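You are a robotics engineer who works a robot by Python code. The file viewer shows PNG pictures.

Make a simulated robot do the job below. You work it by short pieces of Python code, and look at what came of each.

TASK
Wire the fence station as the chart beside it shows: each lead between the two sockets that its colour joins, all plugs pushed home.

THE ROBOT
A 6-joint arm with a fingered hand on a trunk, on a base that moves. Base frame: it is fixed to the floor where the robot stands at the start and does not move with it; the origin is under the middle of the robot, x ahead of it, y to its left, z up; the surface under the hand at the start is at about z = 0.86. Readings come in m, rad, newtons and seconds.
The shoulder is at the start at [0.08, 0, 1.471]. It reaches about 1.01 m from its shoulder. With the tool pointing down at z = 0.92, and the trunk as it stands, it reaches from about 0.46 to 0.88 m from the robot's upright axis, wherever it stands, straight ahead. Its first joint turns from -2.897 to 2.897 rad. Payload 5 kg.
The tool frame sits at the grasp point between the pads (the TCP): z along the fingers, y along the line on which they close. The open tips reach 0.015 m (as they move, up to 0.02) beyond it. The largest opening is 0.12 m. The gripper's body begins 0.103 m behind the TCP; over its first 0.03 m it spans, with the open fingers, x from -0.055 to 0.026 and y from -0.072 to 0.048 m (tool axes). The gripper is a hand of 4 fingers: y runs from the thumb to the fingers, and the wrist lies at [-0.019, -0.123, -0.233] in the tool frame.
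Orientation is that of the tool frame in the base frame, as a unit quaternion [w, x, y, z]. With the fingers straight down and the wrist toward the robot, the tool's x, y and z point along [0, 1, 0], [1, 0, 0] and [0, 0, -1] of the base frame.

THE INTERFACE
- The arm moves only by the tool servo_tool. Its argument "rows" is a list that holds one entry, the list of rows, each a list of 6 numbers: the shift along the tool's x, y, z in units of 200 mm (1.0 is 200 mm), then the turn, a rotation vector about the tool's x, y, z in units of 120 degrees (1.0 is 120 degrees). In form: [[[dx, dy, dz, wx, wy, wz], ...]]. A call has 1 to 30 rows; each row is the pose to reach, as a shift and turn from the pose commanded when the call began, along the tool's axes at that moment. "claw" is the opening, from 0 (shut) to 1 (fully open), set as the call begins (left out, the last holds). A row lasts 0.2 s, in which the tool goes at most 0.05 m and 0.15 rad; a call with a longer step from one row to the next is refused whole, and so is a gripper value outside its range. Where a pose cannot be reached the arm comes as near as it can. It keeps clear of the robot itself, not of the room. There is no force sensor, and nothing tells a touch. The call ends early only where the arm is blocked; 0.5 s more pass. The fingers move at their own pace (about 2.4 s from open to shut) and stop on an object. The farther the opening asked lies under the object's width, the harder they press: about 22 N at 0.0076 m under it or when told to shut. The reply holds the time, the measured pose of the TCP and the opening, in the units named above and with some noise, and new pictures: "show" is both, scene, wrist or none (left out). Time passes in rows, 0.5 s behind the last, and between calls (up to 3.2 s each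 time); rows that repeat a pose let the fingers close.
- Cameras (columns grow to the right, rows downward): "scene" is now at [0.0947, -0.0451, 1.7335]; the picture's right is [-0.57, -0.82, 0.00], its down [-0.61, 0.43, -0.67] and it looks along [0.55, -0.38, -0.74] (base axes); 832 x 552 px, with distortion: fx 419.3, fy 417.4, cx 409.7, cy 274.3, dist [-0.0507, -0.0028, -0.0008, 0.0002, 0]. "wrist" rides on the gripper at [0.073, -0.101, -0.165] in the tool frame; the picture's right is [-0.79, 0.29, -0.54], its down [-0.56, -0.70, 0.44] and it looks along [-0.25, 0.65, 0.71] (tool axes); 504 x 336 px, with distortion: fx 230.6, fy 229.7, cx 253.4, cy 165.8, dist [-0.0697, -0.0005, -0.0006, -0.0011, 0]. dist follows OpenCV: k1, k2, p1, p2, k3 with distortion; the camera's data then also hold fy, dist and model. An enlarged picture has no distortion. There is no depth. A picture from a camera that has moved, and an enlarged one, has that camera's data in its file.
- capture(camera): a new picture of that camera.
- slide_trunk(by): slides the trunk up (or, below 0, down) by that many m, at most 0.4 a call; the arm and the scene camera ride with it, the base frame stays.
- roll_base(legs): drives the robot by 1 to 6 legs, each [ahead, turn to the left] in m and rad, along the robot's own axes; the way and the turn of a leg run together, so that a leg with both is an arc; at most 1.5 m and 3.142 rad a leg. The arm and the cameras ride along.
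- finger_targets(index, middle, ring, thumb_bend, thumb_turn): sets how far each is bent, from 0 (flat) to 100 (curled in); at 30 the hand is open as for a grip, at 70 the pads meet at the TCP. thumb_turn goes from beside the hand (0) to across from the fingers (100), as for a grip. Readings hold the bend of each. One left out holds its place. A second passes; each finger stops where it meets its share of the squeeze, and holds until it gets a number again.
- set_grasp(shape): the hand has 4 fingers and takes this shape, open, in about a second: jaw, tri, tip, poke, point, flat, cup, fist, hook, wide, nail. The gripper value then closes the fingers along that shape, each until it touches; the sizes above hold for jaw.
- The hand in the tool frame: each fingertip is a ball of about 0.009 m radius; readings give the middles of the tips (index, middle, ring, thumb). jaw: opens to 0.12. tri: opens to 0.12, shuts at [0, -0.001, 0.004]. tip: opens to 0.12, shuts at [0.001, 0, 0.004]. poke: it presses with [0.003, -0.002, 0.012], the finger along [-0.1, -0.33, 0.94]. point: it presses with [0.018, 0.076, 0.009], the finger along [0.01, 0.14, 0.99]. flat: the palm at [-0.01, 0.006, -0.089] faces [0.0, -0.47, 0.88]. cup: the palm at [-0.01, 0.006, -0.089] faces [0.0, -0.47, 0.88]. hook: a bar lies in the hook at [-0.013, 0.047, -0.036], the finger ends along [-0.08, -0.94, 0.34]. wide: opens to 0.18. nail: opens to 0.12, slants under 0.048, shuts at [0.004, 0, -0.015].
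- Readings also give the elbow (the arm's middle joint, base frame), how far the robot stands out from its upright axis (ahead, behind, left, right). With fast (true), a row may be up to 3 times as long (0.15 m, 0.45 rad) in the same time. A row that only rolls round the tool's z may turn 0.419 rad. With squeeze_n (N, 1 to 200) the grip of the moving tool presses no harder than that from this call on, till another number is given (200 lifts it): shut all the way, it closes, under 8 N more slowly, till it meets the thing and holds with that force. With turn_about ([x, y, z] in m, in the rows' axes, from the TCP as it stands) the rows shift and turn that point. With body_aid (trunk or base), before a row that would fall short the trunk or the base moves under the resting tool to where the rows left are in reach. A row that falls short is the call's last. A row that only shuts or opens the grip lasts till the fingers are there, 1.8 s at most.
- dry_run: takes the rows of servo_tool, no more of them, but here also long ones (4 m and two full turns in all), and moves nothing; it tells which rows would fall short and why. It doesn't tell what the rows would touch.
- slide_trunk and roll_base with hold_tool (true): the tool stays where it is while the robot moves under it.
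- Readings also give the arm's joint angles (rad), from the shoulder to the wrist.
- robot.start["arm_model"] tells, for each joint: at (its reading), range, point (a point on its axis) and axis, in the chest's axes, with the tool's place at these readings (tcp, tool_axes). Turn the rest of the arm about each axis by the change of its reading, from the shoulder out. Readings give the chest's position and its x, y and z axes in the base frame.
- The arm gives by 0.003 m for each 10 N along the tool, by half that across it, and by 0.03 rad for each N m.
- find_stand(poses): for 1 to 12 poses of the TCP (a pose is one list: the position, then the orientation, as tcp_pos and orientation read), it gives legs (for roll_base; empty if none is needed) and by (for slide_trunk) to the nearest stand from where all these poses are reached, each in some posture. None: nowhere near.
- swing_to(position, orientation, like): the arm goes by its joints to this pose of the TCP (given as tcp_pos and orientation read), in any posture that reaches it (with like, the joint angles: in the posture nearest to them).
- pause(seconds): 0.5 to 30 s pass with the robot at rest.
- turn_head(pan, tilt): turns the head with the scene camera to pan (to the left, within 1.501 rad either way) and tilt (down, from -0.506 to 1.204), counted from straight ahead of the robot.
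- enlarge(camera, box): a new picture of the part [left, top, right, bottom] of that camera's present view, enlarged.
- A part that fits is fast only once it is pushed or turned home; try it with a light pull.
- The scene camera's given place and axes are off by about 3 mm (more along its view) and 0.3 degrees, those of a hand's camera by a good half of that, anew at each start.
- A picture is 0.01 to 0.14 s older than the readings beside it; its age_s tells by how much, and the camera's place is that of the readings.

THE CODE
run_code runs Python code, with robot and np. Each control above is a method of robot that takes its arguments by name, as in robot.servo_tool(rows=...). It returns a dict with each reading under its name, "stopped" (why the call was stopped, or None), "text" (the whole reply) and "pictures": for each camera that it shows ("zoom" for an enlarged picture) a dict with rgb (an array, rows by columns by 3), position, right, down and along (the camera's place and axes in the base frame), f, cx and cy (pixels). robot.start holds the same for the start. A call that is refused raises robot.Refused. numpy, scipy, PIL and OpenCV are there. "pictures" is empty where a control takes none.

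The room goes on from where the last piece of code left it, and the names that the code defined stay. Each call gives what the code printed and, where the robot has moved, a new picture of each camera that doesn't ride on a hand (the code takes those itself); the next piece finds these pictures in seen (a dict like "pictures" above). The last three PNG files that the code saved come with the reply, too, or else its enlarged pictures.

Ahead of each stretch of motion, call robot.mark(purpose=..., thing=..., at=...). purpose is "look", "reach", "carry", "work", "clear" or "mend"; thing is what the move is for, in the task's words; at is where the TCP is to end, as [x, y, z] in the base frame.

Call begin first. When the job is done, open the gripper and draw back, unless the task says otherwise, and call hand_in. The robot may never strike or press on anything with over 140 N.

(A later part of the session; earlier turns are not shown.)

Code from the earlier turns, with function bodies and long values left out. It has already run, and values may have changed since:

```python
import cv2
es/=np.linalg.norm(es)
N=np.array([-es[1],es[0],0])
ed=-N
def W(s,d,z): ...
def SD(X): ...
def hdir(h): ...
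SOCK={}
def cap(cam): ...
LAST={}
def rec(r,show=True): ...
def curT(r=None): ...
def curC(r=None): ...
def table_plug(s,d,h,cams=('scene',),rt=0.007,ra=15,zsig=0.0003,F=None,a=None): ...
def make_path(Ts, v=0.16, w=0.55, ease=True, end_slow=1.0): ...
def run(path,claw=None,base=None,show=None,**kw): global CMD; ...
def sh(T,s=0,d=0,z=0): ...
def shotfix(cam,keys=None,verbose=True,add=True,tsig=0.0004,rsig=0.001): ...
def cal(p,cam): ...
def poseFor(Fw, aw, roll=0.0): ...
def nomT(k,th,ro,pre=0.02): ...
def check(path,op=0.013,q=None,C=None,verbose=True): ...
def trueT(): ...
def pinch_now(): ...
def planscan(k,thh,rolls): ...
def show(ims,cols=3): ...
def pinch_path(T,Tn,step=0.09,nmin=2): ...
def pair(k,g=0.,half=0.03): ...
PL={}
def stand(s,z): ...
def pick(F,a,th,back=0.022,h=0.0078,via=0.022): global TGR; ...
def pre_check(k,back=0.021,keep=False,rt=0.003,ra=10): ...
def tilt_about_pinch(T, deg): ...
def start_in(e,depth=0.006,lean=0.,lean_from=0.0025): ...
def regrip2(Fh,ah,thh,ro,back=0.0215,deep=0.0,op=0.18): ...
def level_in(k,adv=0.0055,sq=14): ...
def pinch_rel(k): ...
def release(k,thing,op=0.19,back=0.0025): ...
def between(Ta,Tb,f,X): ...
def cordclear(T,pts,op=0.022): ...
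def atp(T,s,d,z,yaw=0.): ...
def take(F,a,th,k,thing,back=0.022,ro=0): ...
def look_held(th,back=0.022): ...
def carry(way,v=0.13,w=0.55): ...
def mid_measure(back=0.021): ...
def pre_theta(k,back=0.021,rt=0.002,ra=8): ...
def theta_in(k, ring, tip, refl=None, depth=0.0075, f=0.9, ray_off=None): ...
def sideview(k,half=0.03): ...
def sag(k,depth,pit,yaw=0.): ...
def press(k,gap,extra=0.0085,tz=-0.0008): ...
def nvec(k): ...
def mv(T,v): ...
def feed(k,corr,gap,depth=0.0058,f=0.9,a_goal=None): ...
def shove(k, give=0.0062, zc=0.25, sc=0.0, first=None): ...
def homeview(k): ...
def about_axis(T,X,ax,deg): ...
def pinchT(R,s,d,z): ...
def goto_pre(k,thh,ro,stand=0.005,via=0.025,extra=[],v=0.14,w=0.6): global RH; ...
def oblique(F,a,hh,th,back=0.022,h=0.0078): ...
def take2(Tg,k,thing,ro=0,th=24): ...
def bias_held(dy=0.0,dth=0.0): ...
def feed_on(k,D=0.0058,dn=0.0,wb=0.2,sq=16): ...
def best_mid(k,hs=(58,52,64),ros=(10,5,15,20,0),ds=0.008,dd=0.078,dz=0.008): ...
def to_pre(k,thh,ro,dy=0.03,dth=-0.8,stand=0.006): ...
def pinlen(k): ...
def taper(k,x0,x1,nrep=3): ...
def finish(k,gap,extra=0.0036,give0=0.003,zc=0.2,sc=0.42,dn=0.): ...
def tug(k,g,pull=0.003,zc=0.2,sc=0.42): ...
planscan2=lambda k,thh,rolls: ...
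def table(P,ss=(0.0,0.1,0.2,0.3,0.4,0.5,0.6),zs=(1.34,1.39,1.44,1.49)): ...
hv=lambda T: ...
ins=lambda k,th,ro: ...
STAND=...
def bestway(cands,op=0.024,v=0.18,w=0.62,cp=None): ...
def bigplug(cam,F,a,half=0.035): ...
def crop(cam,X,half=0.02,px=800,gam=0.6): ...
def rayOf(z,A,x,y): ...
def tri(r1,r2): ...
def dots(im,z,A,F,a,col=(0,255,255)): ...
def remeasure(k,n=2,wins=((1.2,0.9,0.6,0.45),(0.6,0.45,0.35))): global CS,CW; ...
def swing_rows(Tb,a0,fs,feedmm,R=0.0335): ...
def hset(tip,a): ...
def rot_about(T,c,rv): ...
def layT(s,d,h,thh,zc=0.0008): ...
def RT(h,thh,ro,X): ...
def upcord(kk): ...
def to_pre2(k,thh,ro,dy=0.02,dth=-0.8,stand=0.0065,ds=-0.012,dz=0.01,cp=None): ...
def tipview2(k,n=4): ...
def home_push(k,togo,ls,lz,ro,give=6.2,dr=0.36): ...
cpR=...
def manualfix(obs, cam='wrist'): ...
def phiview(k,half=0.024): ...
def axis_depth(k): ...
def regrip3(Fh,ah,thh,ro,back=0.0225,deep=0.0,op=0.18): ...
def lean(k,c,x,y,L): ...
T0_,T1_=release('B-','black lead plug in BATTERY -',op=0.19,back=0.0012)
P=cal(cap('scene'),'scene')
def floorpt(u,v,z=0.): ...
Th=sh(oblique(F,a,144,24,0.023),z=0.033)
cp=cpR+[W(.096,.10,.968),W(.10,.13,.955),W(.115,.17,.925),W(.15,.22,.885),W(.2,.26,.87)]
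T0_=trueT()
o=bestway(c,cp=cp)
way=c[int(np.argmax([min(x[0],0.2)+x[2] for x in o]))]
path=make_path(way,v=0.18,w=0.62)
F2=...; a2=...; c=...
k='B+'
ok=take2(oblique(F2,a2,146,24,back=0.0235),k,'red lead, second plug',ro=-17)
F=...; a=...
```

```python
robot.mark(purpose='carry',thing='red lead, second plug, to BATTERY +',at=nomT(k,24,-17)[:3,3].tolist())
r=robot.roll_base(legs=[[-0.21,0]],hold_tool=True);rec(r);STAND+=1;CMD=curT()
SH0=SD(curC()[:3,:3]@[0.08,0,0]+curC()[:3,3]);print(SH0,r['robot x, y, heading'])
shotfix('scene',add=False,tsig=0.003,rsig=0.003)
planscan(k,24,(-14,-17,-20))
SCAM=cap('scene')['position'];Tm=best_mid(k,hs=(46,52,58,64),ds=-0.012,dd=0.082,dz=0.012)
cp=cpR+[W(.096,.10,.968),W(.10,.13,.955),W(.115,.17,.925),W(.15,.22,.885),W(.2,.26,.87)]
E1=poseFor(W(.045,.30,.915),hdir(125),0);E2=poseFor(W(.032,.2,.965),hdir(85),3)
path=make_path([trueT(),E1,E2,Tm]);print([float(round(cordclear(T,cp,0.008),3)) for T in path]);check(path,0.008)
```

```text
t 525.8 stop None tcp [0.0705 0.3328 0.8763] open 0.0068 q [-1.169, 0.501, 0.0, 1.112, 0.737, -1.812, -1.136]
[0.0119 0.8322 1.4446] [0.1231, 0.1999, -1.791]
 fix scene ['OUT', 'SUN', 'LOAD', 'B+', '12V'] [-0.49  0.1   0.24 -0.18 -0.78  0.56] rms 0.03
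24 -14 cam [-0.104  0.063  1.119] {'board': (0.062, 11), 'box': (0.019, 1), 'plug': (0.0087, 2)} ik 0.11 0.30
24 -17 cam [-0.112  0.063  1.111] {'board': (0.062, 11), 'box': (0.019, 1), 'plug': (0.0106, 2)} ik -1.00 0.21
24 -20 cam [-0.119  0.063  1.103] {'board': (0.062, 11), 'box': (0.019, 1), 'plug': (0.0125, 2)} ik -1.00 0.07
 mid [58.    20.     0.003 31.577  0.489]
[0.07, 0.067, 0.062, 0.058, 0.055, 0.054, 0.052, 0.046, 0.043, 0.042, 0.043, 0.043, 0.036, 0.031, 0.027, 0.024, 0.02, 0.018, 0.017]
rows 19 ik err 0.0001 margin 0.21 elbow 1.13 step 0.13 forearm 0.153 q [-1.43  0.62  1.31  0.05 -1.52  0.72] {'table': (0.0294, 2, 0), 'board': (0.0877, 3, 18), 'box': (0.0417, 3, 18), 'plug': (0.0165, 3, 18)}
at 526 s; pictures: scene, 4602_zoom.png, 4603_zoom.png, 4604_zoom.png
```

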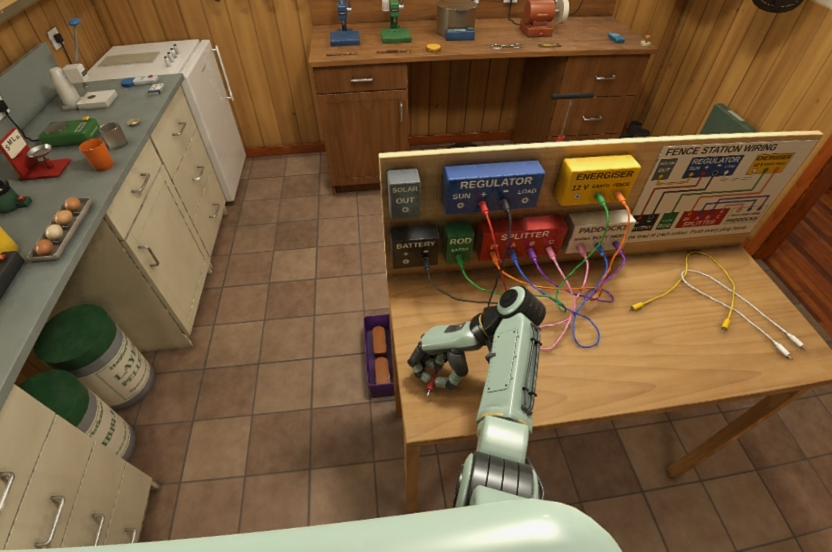

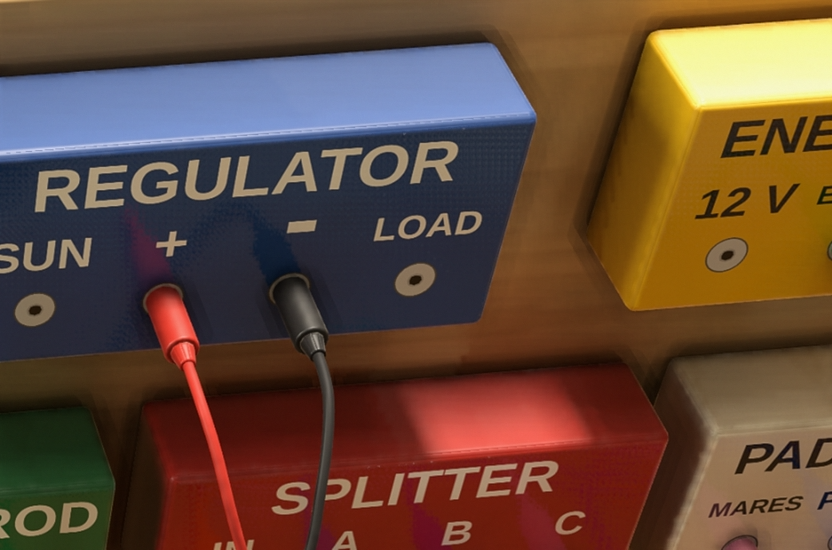

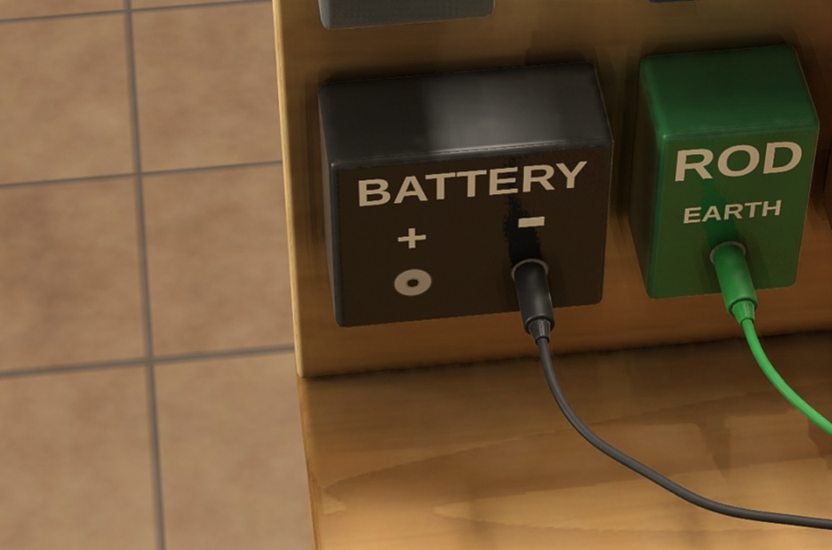

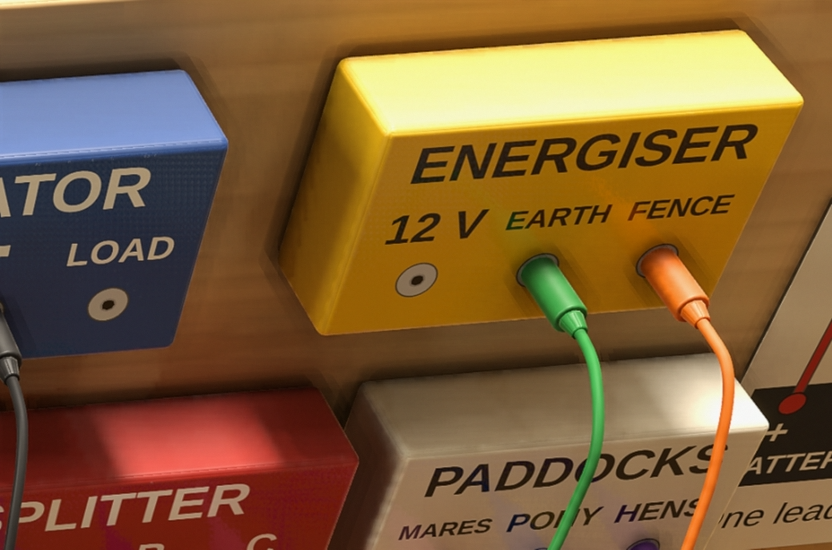

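```python
r=robot.slide_trunk(by=-0.045,hold_tool=True);rec(r);STAND+=1;CMD=curT()
SH0=SD(curC()[:3,:3]@[0.08,0,0]+curC()[:3,3]);print(SH0)
planscan(k,24,(-14,-17,-20))
SCAM=cap('scene')['position'];Tm=best_mid(k,hs=(46,52,58,64),ds=-0.012,dd=0.085,dz=0.012)
E1=poseFor(W(.045,.30,.915),hdir(122),0);E2=poseFor(W(.032,.2,.965),hdir(85),3)
if carry([E1,E2,Tm],v=0.14,w=0.6): F,a=mid_measure(0.022)
```

```text
t 527.1 stop None tcp [0.0698 0.3325 0.8778] open 0.0068 q [-1.169, 0.501, 0.0, 1.243, 0.763, -1.906, -1.044]
[0.0111 0.8321 1.4012]
24 -14 cam [-0.104  0.063  1.119] {'board': (0.062, 11), 'box': (0.019, 1), 'plug': (0.0087, 2)} ik 0.39 0.48
24 -17 cam [-0.112  0.063  1.111] {'board': (0.062, 11), 'box': (0.019, 1), 'plug': (0.0106, 2)} ik 0.33 0.45
24 -20 cam [-0.119  0.063  1.103] {'board': (0.062, 11), 'box': (0.019, 1), 'plug': (0.0125, 2)} ik 0.25 0.39
 mid [58.    20.     0.002 33.182  0.378]
rows 18 ik err 0.0001 margin 0.11 elbow 1.26 step 0.14 forearm 0.144 q [-1.43  0.64  1.4   0.05 -1.63  0.73] {'table': (0.0297, 2, 0), 'board': (0.0907, 3, 17), 'box': (0.0447, 3, 17), 'plug': (0.0183, 3, 17)}
t 531.1 stop None tcp [0.048  0.1492 0.9715] open 0.0057 q [-1.436, 0.644, 0.0, 1.391, 0.049, -1.628, 0.726]
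  off cmd (s,d,z mm) [-3.  -1.2 -1.1] rot mrad [-0.4 -4.4 -0.8] tips [0.0051, 0.0095, -0.0149] [0.004, -0.0166, -0.0173] bend [75.0, 99.0, 100.0, 48.0, 100.0]
 held tip [36.3 -2.1  2.5] a [ 0.929 -0.103  0.355] theta 20.9 front 22.6 off axis [-2.   2.2  5.8] a.y -0.032 tips 26.2 ['13:-0.04 16:0.03 5:0.16 6:-0.00 1:0.03 3:0.05']
 held tip [36.4 -2.3  2.4] a [ 0.917 -0.084  0.389] theta 23.0 front 23.0 off axis [-1.7  1.3  4.3] ['13:-0.08 16:0.03 5:0.07 6:0.03 2:0.02 3:0.05', '1:0.14 9:-0.04 4:-0.14 6:-0.07 2:-0.13 3:-0.00']
at 531 s; pictures: scene, v160.png
```

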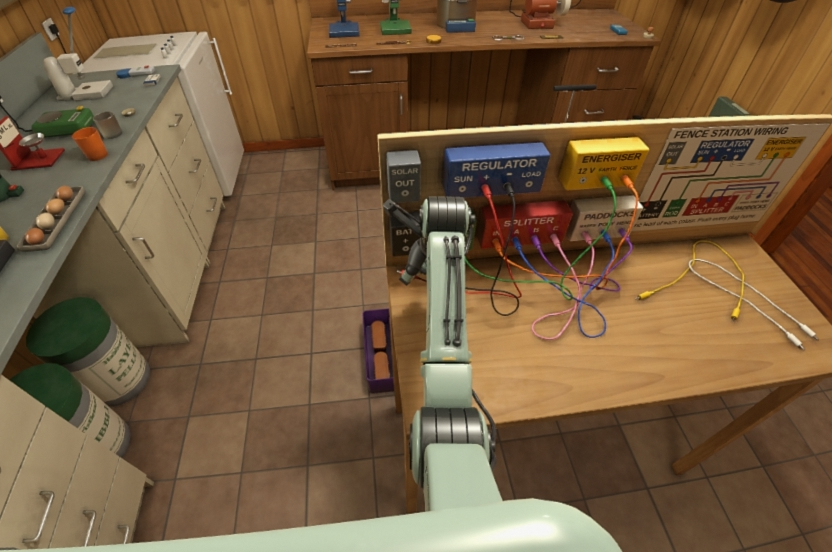

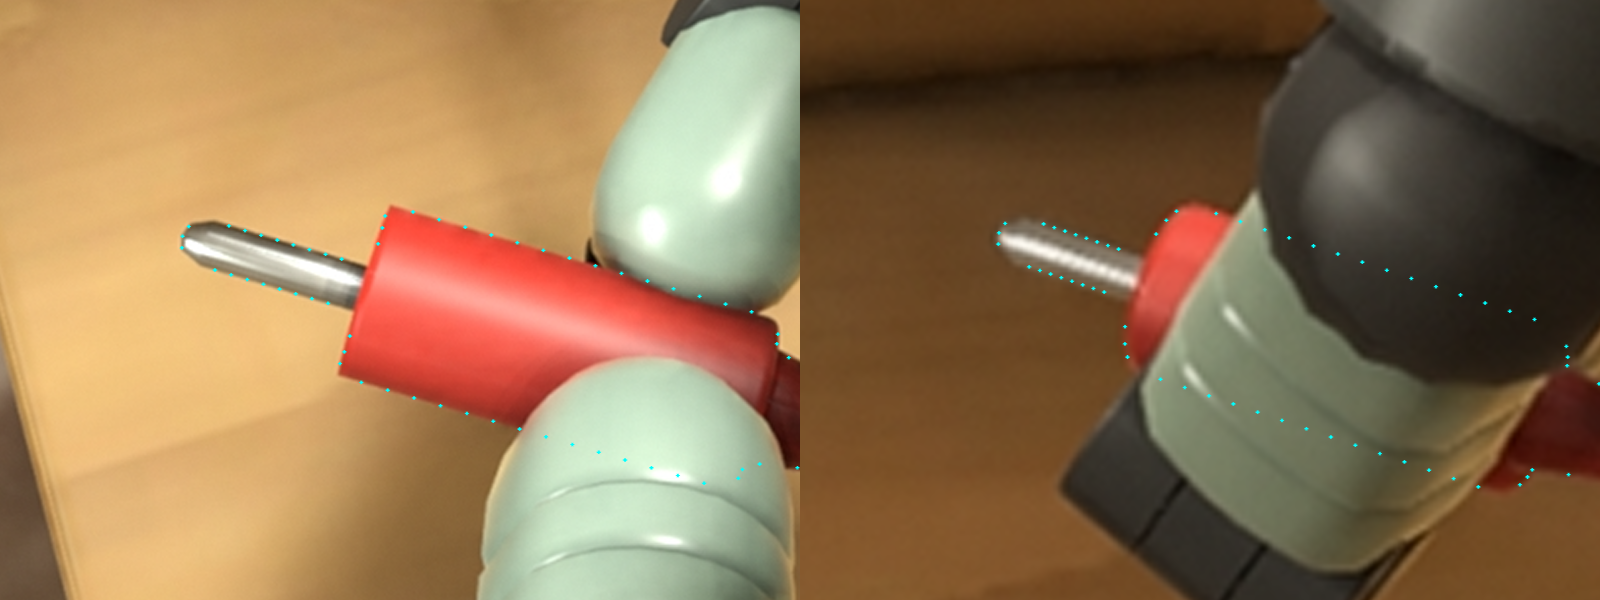

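```python
ro=-17
ok=to_pre2(k,24,ro,dy=0.015,dth=-0.5,ds=-0.012,dz=0.012,cp=cp)
if ok: e=pre_theta(k,0.022)
```

```text
cords [0.018, 0.021, 0.026, 0.027, 0.027, 0.028, 0.028, 0.028, 0.028, 0.027, 0.026, 0.024, 0.021, 0.017, 0.017]
rows 14 ik err 0.0001 margin 0.38 elbow 0.85 step 0.14 forearm 0.167 q [-1.8   0.77  0.85 -1.02 -1.5   1.96] {'table': (0.098, 11, 11), 'board': (0.0797, 11, 13), 'box': (0.0352, 1, 13), 'plug': (0.0148, 2, 13)}
t 534.3 stop None tcp [0.0545 0.0902 0.9575] open 0.0046 q [-1.791, 0.771, 0.0, 0.855, -1.023, -1.492, 1.965]
  off cmd (s,d,z mm) [ 3.3 -0.7 -0.2] rot mrad [-2.1  6.9  0.7] tips [0.0051, 0.0095, -0.0149] [0.004, -0.0166, -0.0173] bend [75.0, 99.0, 100.0, 48.0, 100.0]
 fix wrist ['B+'] [ 0.14  0.03  0.02  0.14 -0.78  0.13] rms 0.01
 held tip [36.7 -2.   2.4] a [ 0.922 -0.068  0.381] theta 22.4 front 23.2 off axis [-1.8  1.   4.5] a.y 0.006 tips 26.2 ['14:-0.02 15:0.00 5:0.01 6:-0.00 2:-0.04 3:-0.03']
 tip - socket (s,d,z) mm [-0.38  3.45 -1.23] axis: right -0.4 up 1.9 deg
 tipview: 25 px/mm; graze 9.2 deg; n [0.68 0.74] ray [ 0.73 -0.67]
at 534 s; pictures: scene, v161.png
```

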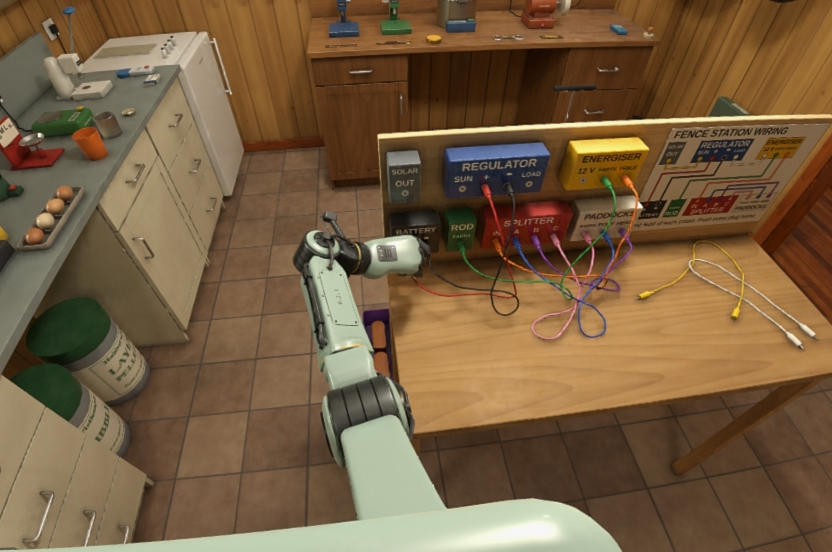

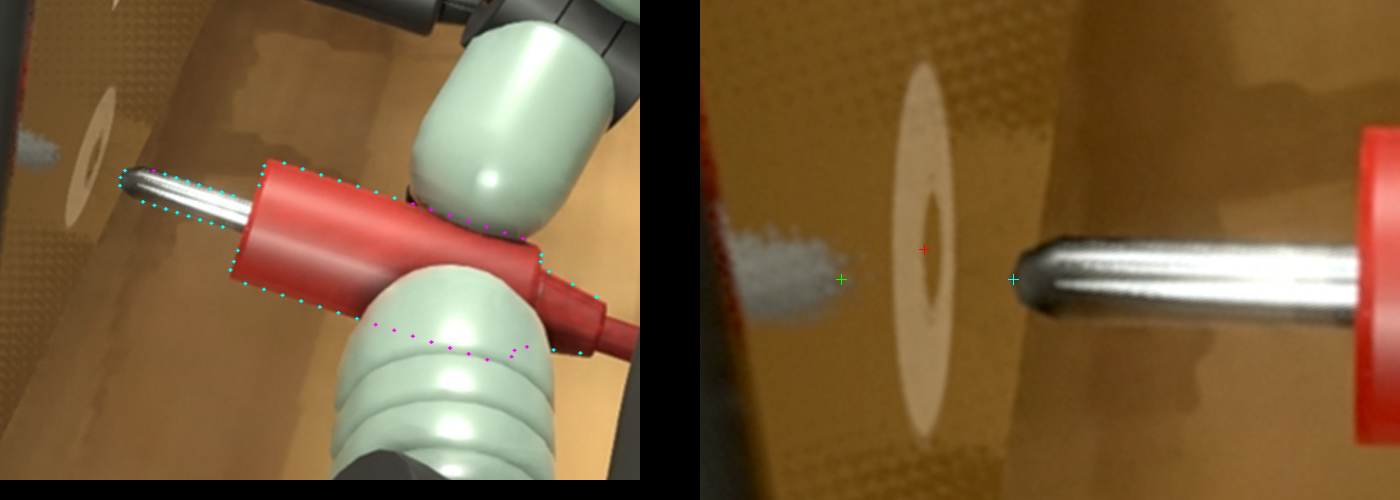

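```python
ok=theta_in(k,(224,250),(314,278),ray_off=0.0004,depth=0.0028,f=0.6)
show([sideview(k)],1)
```

```text
lateral -1.12 along ray 0.40 gap 3.54
rows 5 ik err 0.0001 margin 0.50 elbow 0.78 step 0.02 forearm 0.188 q [-1.79  0.81  0.78 -1.02 -1.5   1.97] {'table': (0.0992, 11, 0), 'board': (0.0732, 11, 4), 'box': (0.0288, 1, 4), 'plug': (0.0133, 2, 4)}
t 535.6 stop None tcp [0.0532 0.0842 0.9602] open 0.0046 q [-1.787, 0.81, 0.0, 0.791, -1.014, -1.491, 1.962]
  off cmd (s,d,z mm) [ 1.6 -0.5  0.7] rot mrad [ 4.9  4.5 -1.4] tips [0.0051, 0.0095, -0.0149] [0.004, -0.0166, -0.0173] bend [75.0, 99.0, 100.0, 48.0, 100.0]
at 536 s; pictures: scene, v162.png
```

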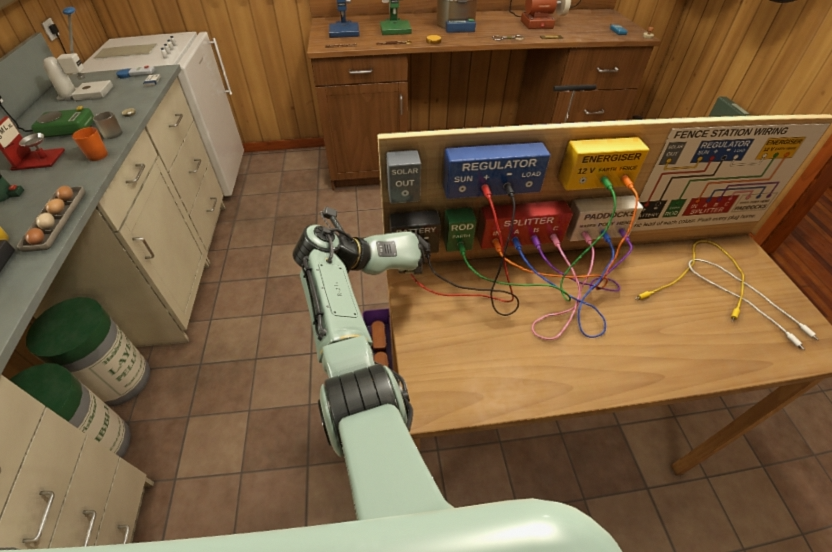

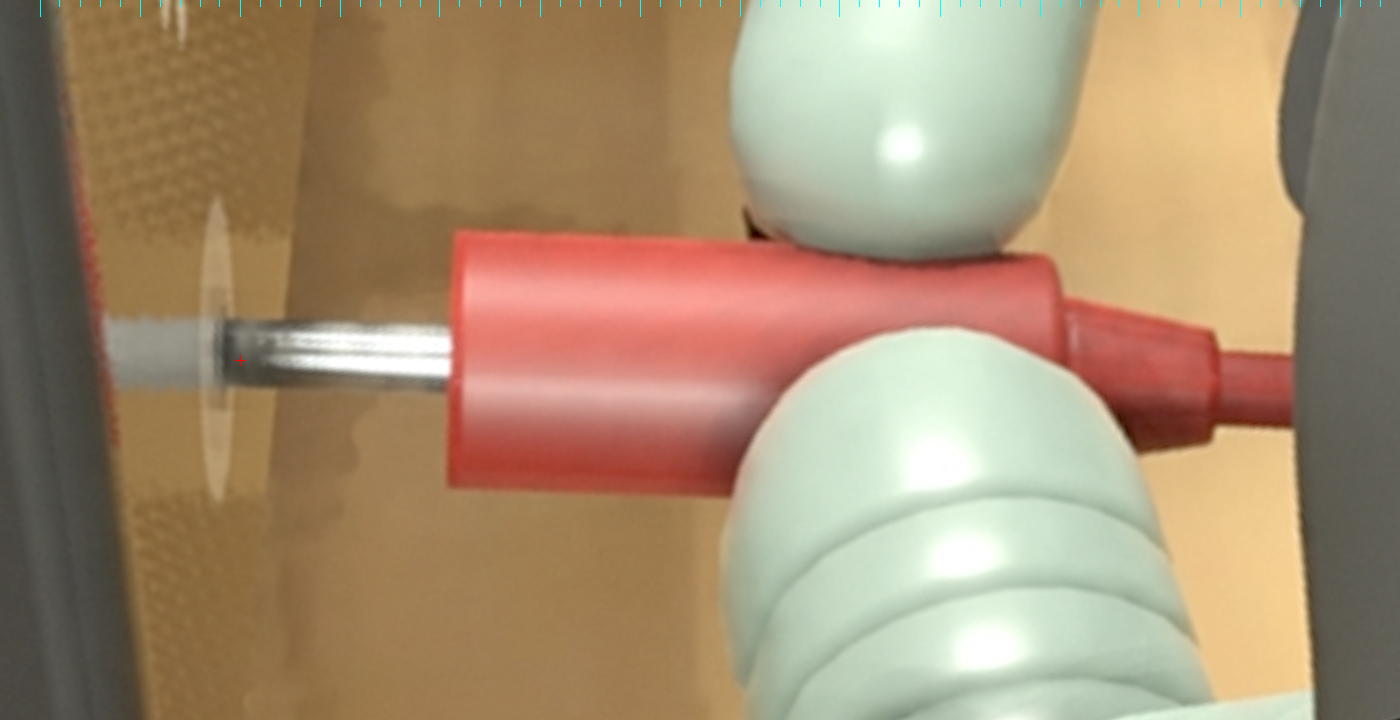

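```python
r=feed_on(k,0.0064,dn=0.001,wb=0.0);print(pinch_now())
show([sideview(k)],1)
```

```text
t 537.0 stop None tcp [0.0548 0.0788 0.9598] open 0.0032 q [-1.784, 0.833, 0.0, 0.75, -1.016, -1.478, 1.976]
  off cmd (s,d,z mm) [ 2.6  0.5 -0.5] rot mrad [ 4.9  4.5 -1.4] tips [0.006, 0.0088, -0.0141] [0.0028, -0.0149, -0.0171] bend [75.0, 100.0, 100.0, 48.0, 100.0]
(array([ 0.0044, -0.    , -0.0156]), array([0.1328, 0.9833, 0.1245]), np.float64(0.0241024894979751))
at 537 s; pictures: scene, v163.png
```

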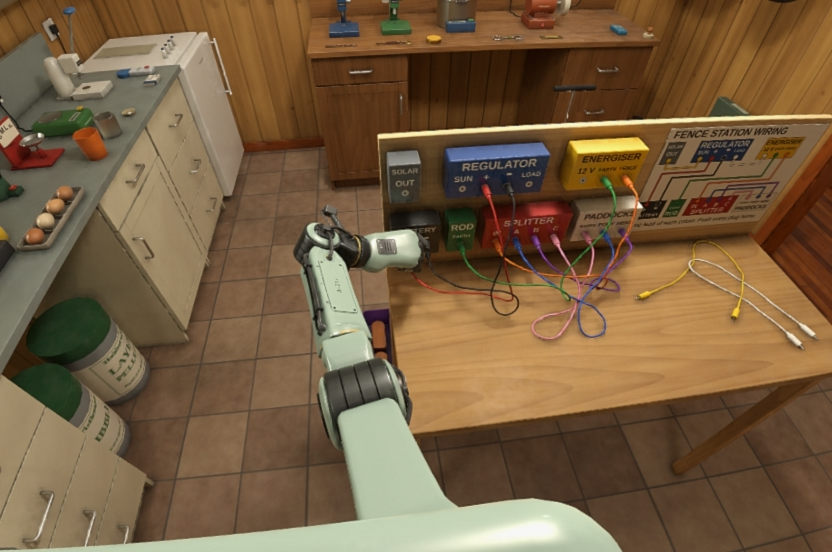

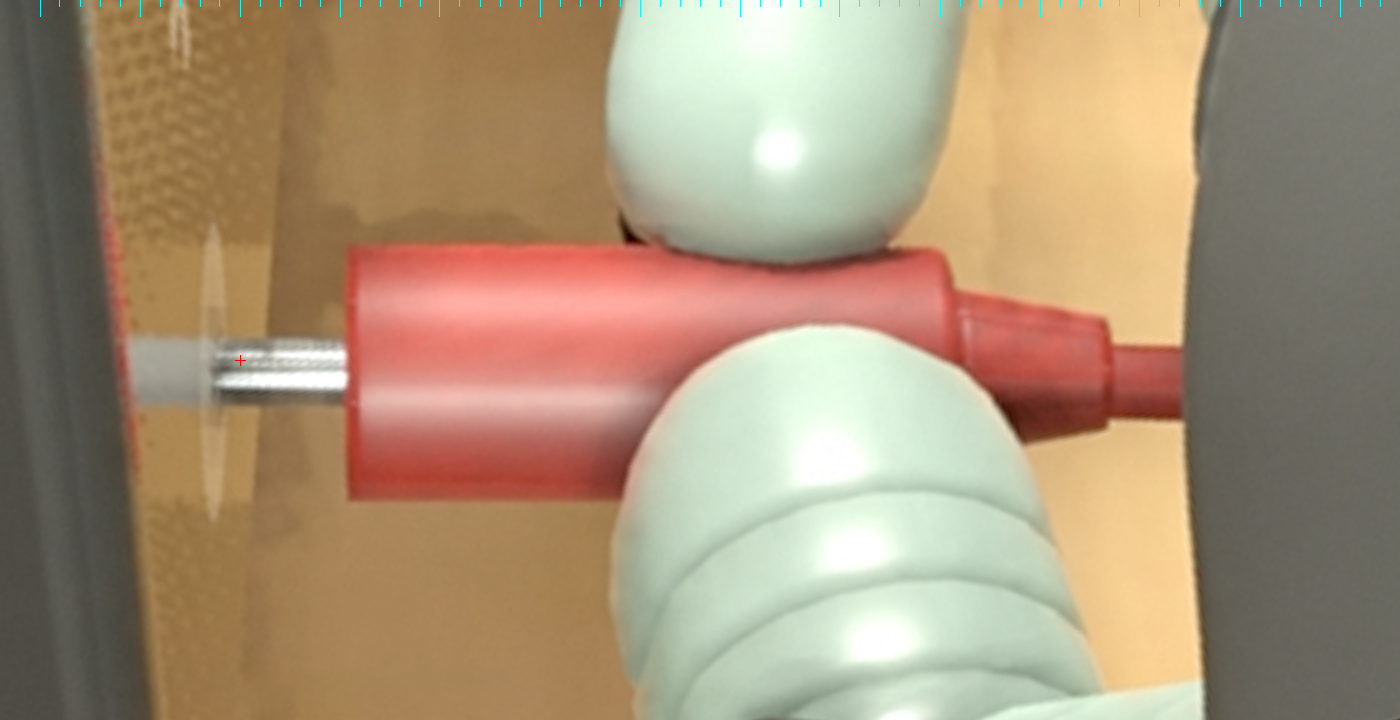

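```python
Fh,ah=sag(k,0.0069,2.5,1.0); Tn=regrip2(Fh,ah,25,ro,back=0.0373,deep=-0.0018,op=0.16)
print(pinch_now(),np.round(pinch_rel(k)*1e3,1),np.round([nvec(k)[0]@es,nvec(k)[0][2]],2),np.round([nvec(k)[1]@es,nvec(k)[1][2]],2))
show([sideview(k)],1)
```

```text
rows 3 ik err 0.0000 margin 0.54 elbow 0.80 step 0.07 forearm 0.182 q [-1.79  0.72  0.93 -1.01 -1.45  1.89] {'table': (0.0926, 11, 2), 'board': (0.0703, 11, 0), 'box': (0.0251, 1, 0), 'plug': (0.0075, 2, 1)}
t 539.4 stop None tcp [0.0575 0.0931 0.9558] open 0.0202 q [-1.78, 0.717, 0.0, 0.948, -1.011, -1.456, 1.88]
  off cmd (s,d,z mm) [5.5 2.9 1.6] rot mrad [-3.4 -0.6  4.4] tips [0.0038, 0.0196, -0.0141] [0.0028, -0.0204, -0.0178] bend [72.0, 93.0, 95.0, 48.0, 100.0]
 pinch [ 0.5 44.1  0.9] goal [ 0.2 44.  -0.2]
(array([ 0.0033,  0.0026, -0.0159]), array([0.0249, 0.9954, 0.0921]), np.float64(0.04018320544705213)) [ 0.5 44.1  0.9] [0.67 0.74] [ 0.74 -0.67]
at 539 s; pictures: scene, v164.png
```

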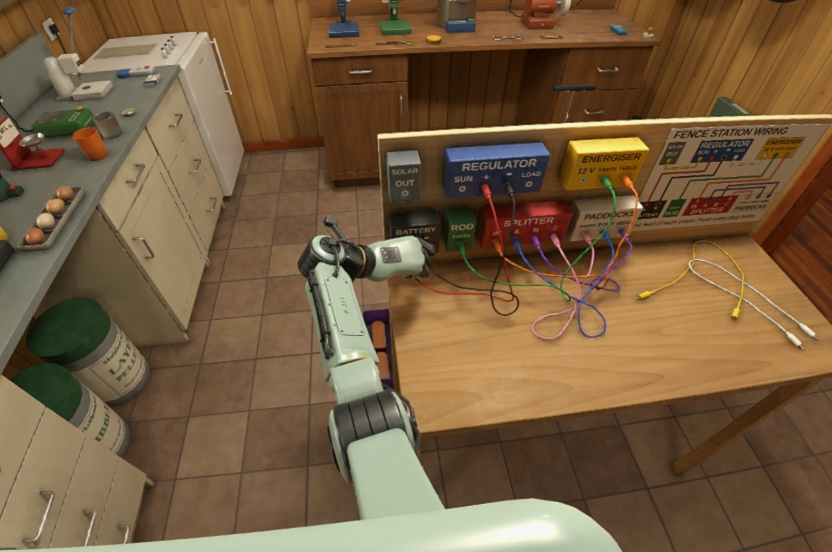

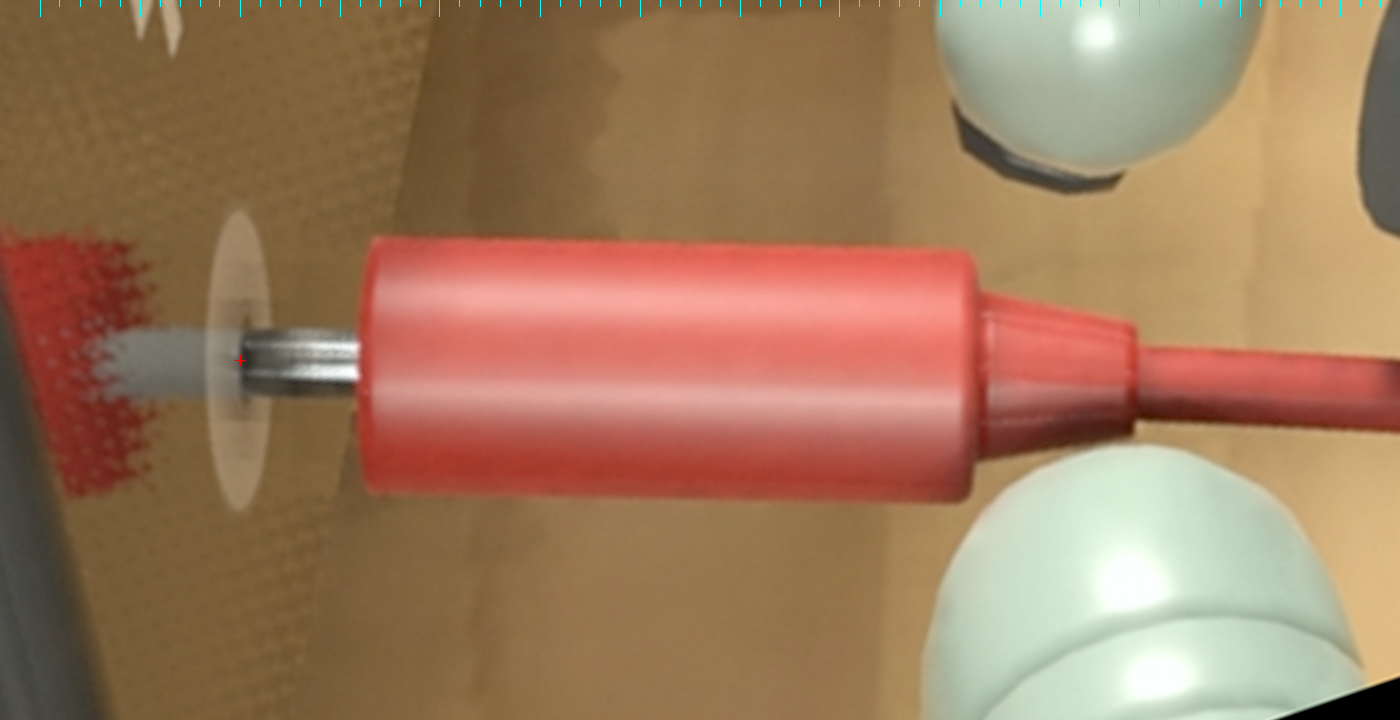

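```python
import inspect
print(k,ro,pinch_rel(k))
```

```text
B+ -17 [0.0005 0.0441 0.0009]
at 539 s; pictures: 4684_zoom.png, 4685_zoom.png, 4686_zoom.png
```

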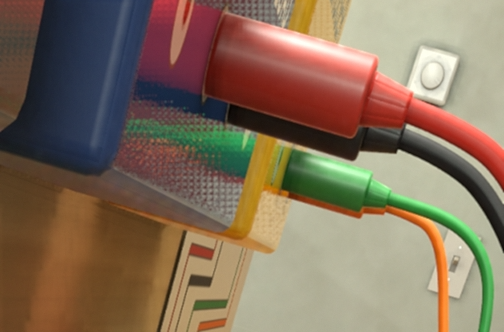

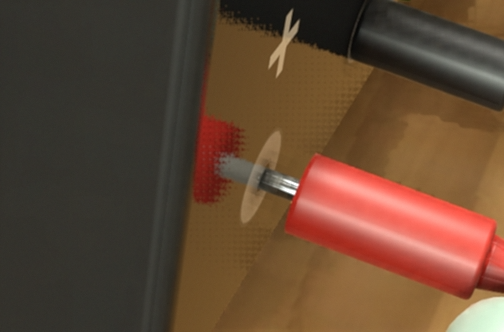

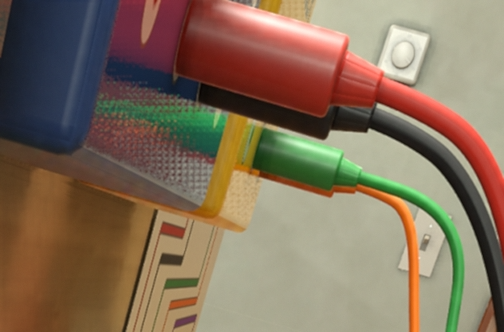

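```python
robot.mark(purpose='work',thing='red lead plug into B+',at=(SOCK[k]+0.03*ed).tolist())
run([sh(CMD,s=-0.0002,d=0.0004,z=-0.0012)]*3,base=CMD,claw=0.0,squeeze_n=12)
print(pinch_now(),np.round(pinch_rel(k)*1e3,1))
show([sideview(k)],1)
```

```text
t 540.4 stop None tcp [0.0575 0.0931 0.9548] open 0.0011 q [-1.78, 0.716, 0.0, 0.948, -1.012, -1.456, 1.883]
  off cmd (s,d,z mm) [5.7 2.5 1.8] rot mrad [-5.8 -0.8  5.9] tips [0.0061, 0.0089, -0.0133] [0.0032, -0.0146, -0.0156] bend [75.0, 93.0, 95.0, 48.0, 100.0]
(array([ 0.0047,  0.0001, -0.0144]), array([0.1219, 0.9878, 0.0967]), np.float64(0.023789703655153)) [ 1.7 44.3 -1.8]
at 540 s; pictures: scene, v165.png
```

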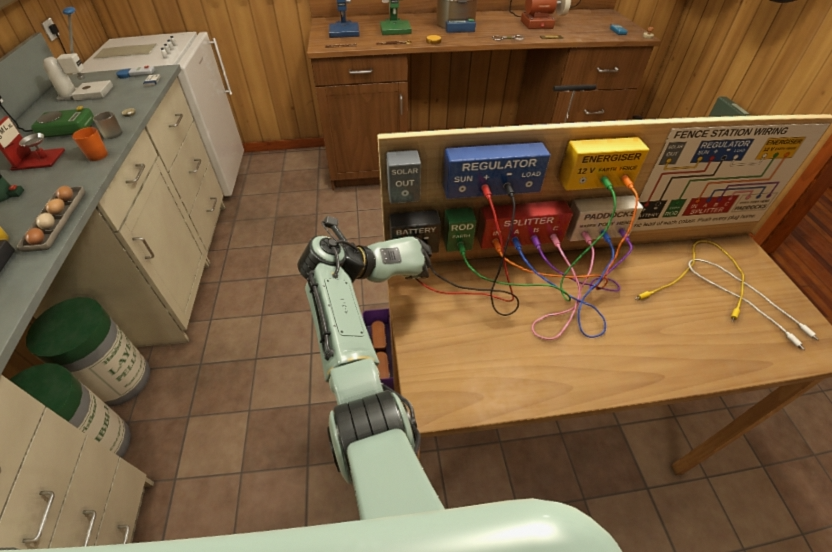

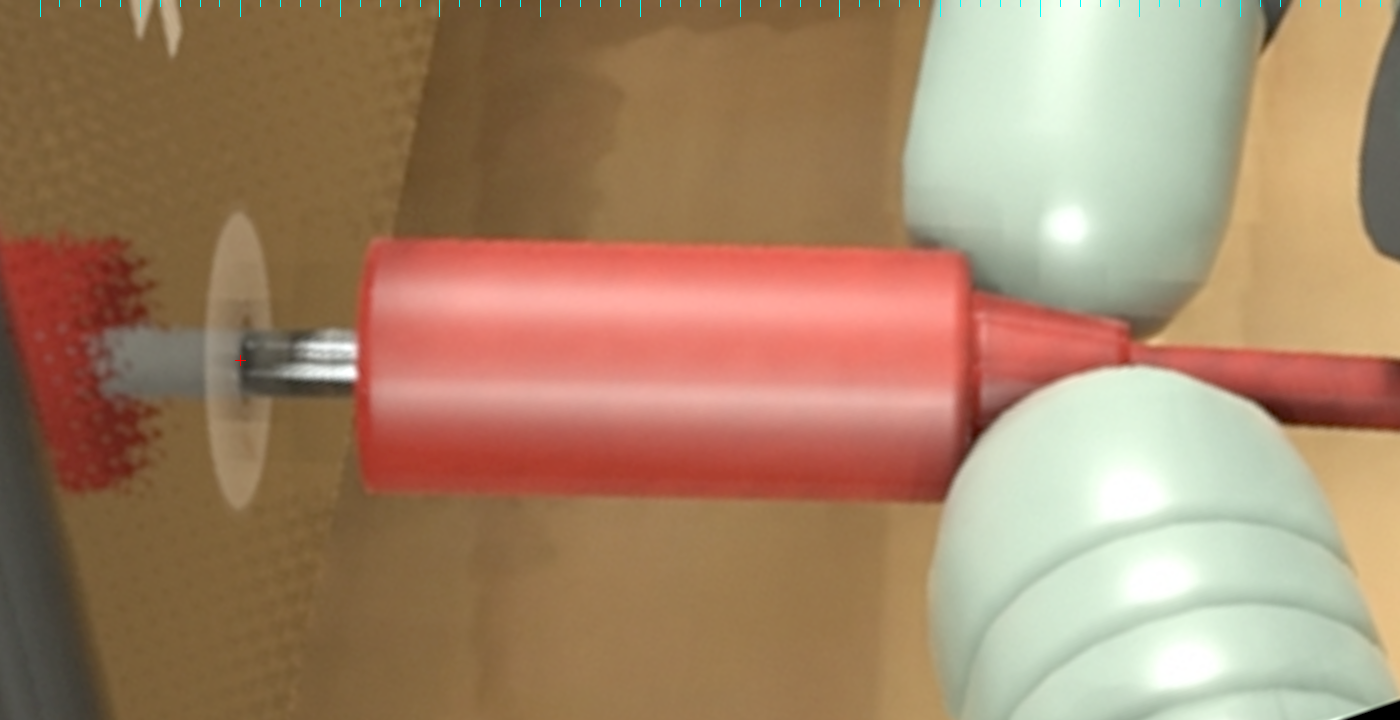

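```python
home_push(k,7.6,-0.9,1.5,ro,give=7)
show([sideview(k)],1)
```

```text
t 541.7 stop None tcp [0.0553 0.0836 0.9546] open 0.0011 q [-1.78, 0.759, 0.0, 0.864, -1.018, -1.438, 1.922]
  off cmd (s,d,z mm) [6.6 7.6 1.2] rot mrad [-6.5 -0.8  8. ] tips [0.0049, 0.008, -0.0153] [0.0018, -0.0122, -0.0177] bend [75.0, 100.0, 100.0, 49.0, 100.0]
0.020576928828180362 [ 1.3 37.5 -1.6]
at 542 s; pictures: scene, v166.png
```

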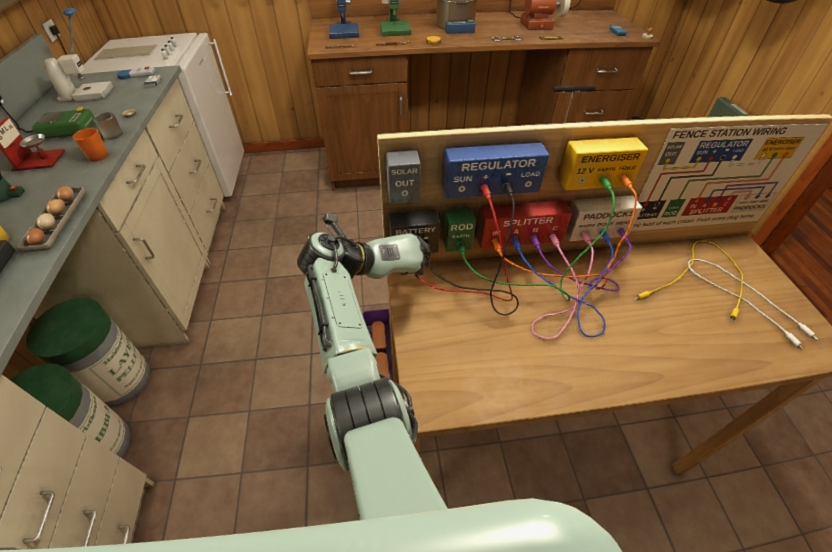

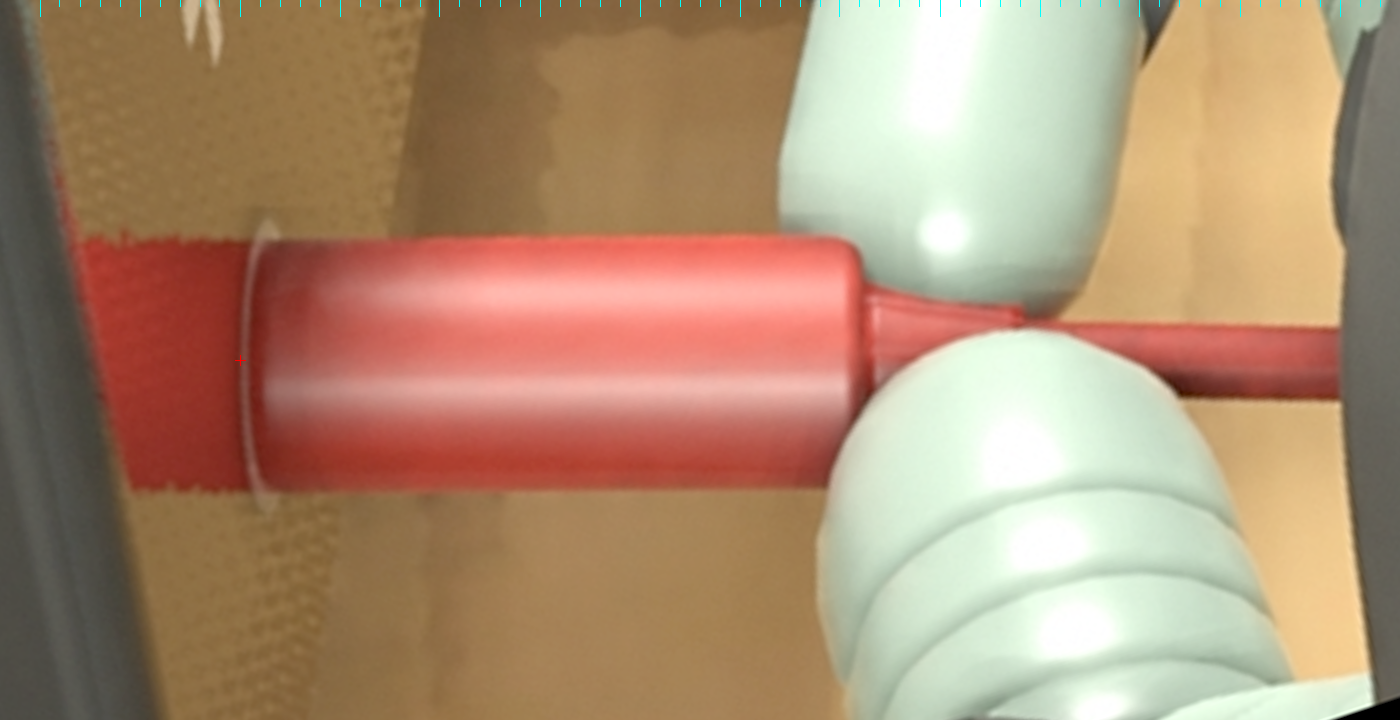

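```python
tug(k,0.007,sc=0.35)
show([sideview(k)],1)
```

```text
t 542.5 stop None tcp [0.055  0.0861 0.9563] open 0.0 q [-1.78, 0.737, 0.0, 0.915, -1.012, -1.447, 1.895]
  off cmd (s,d,z mm) [3.9 0.2 1.5] rot mrad [-5.4 -0.5  4. ] tips [0.006, 0.0073, -0.0153] [0.0036, -0.0128, -0.0171] bend [75.0, 100.0, 100.0, 49.0, 100.0]
 pinch [ 0.7 37.3  0.1]
at 542 s; pictures: scene, v167.png
```

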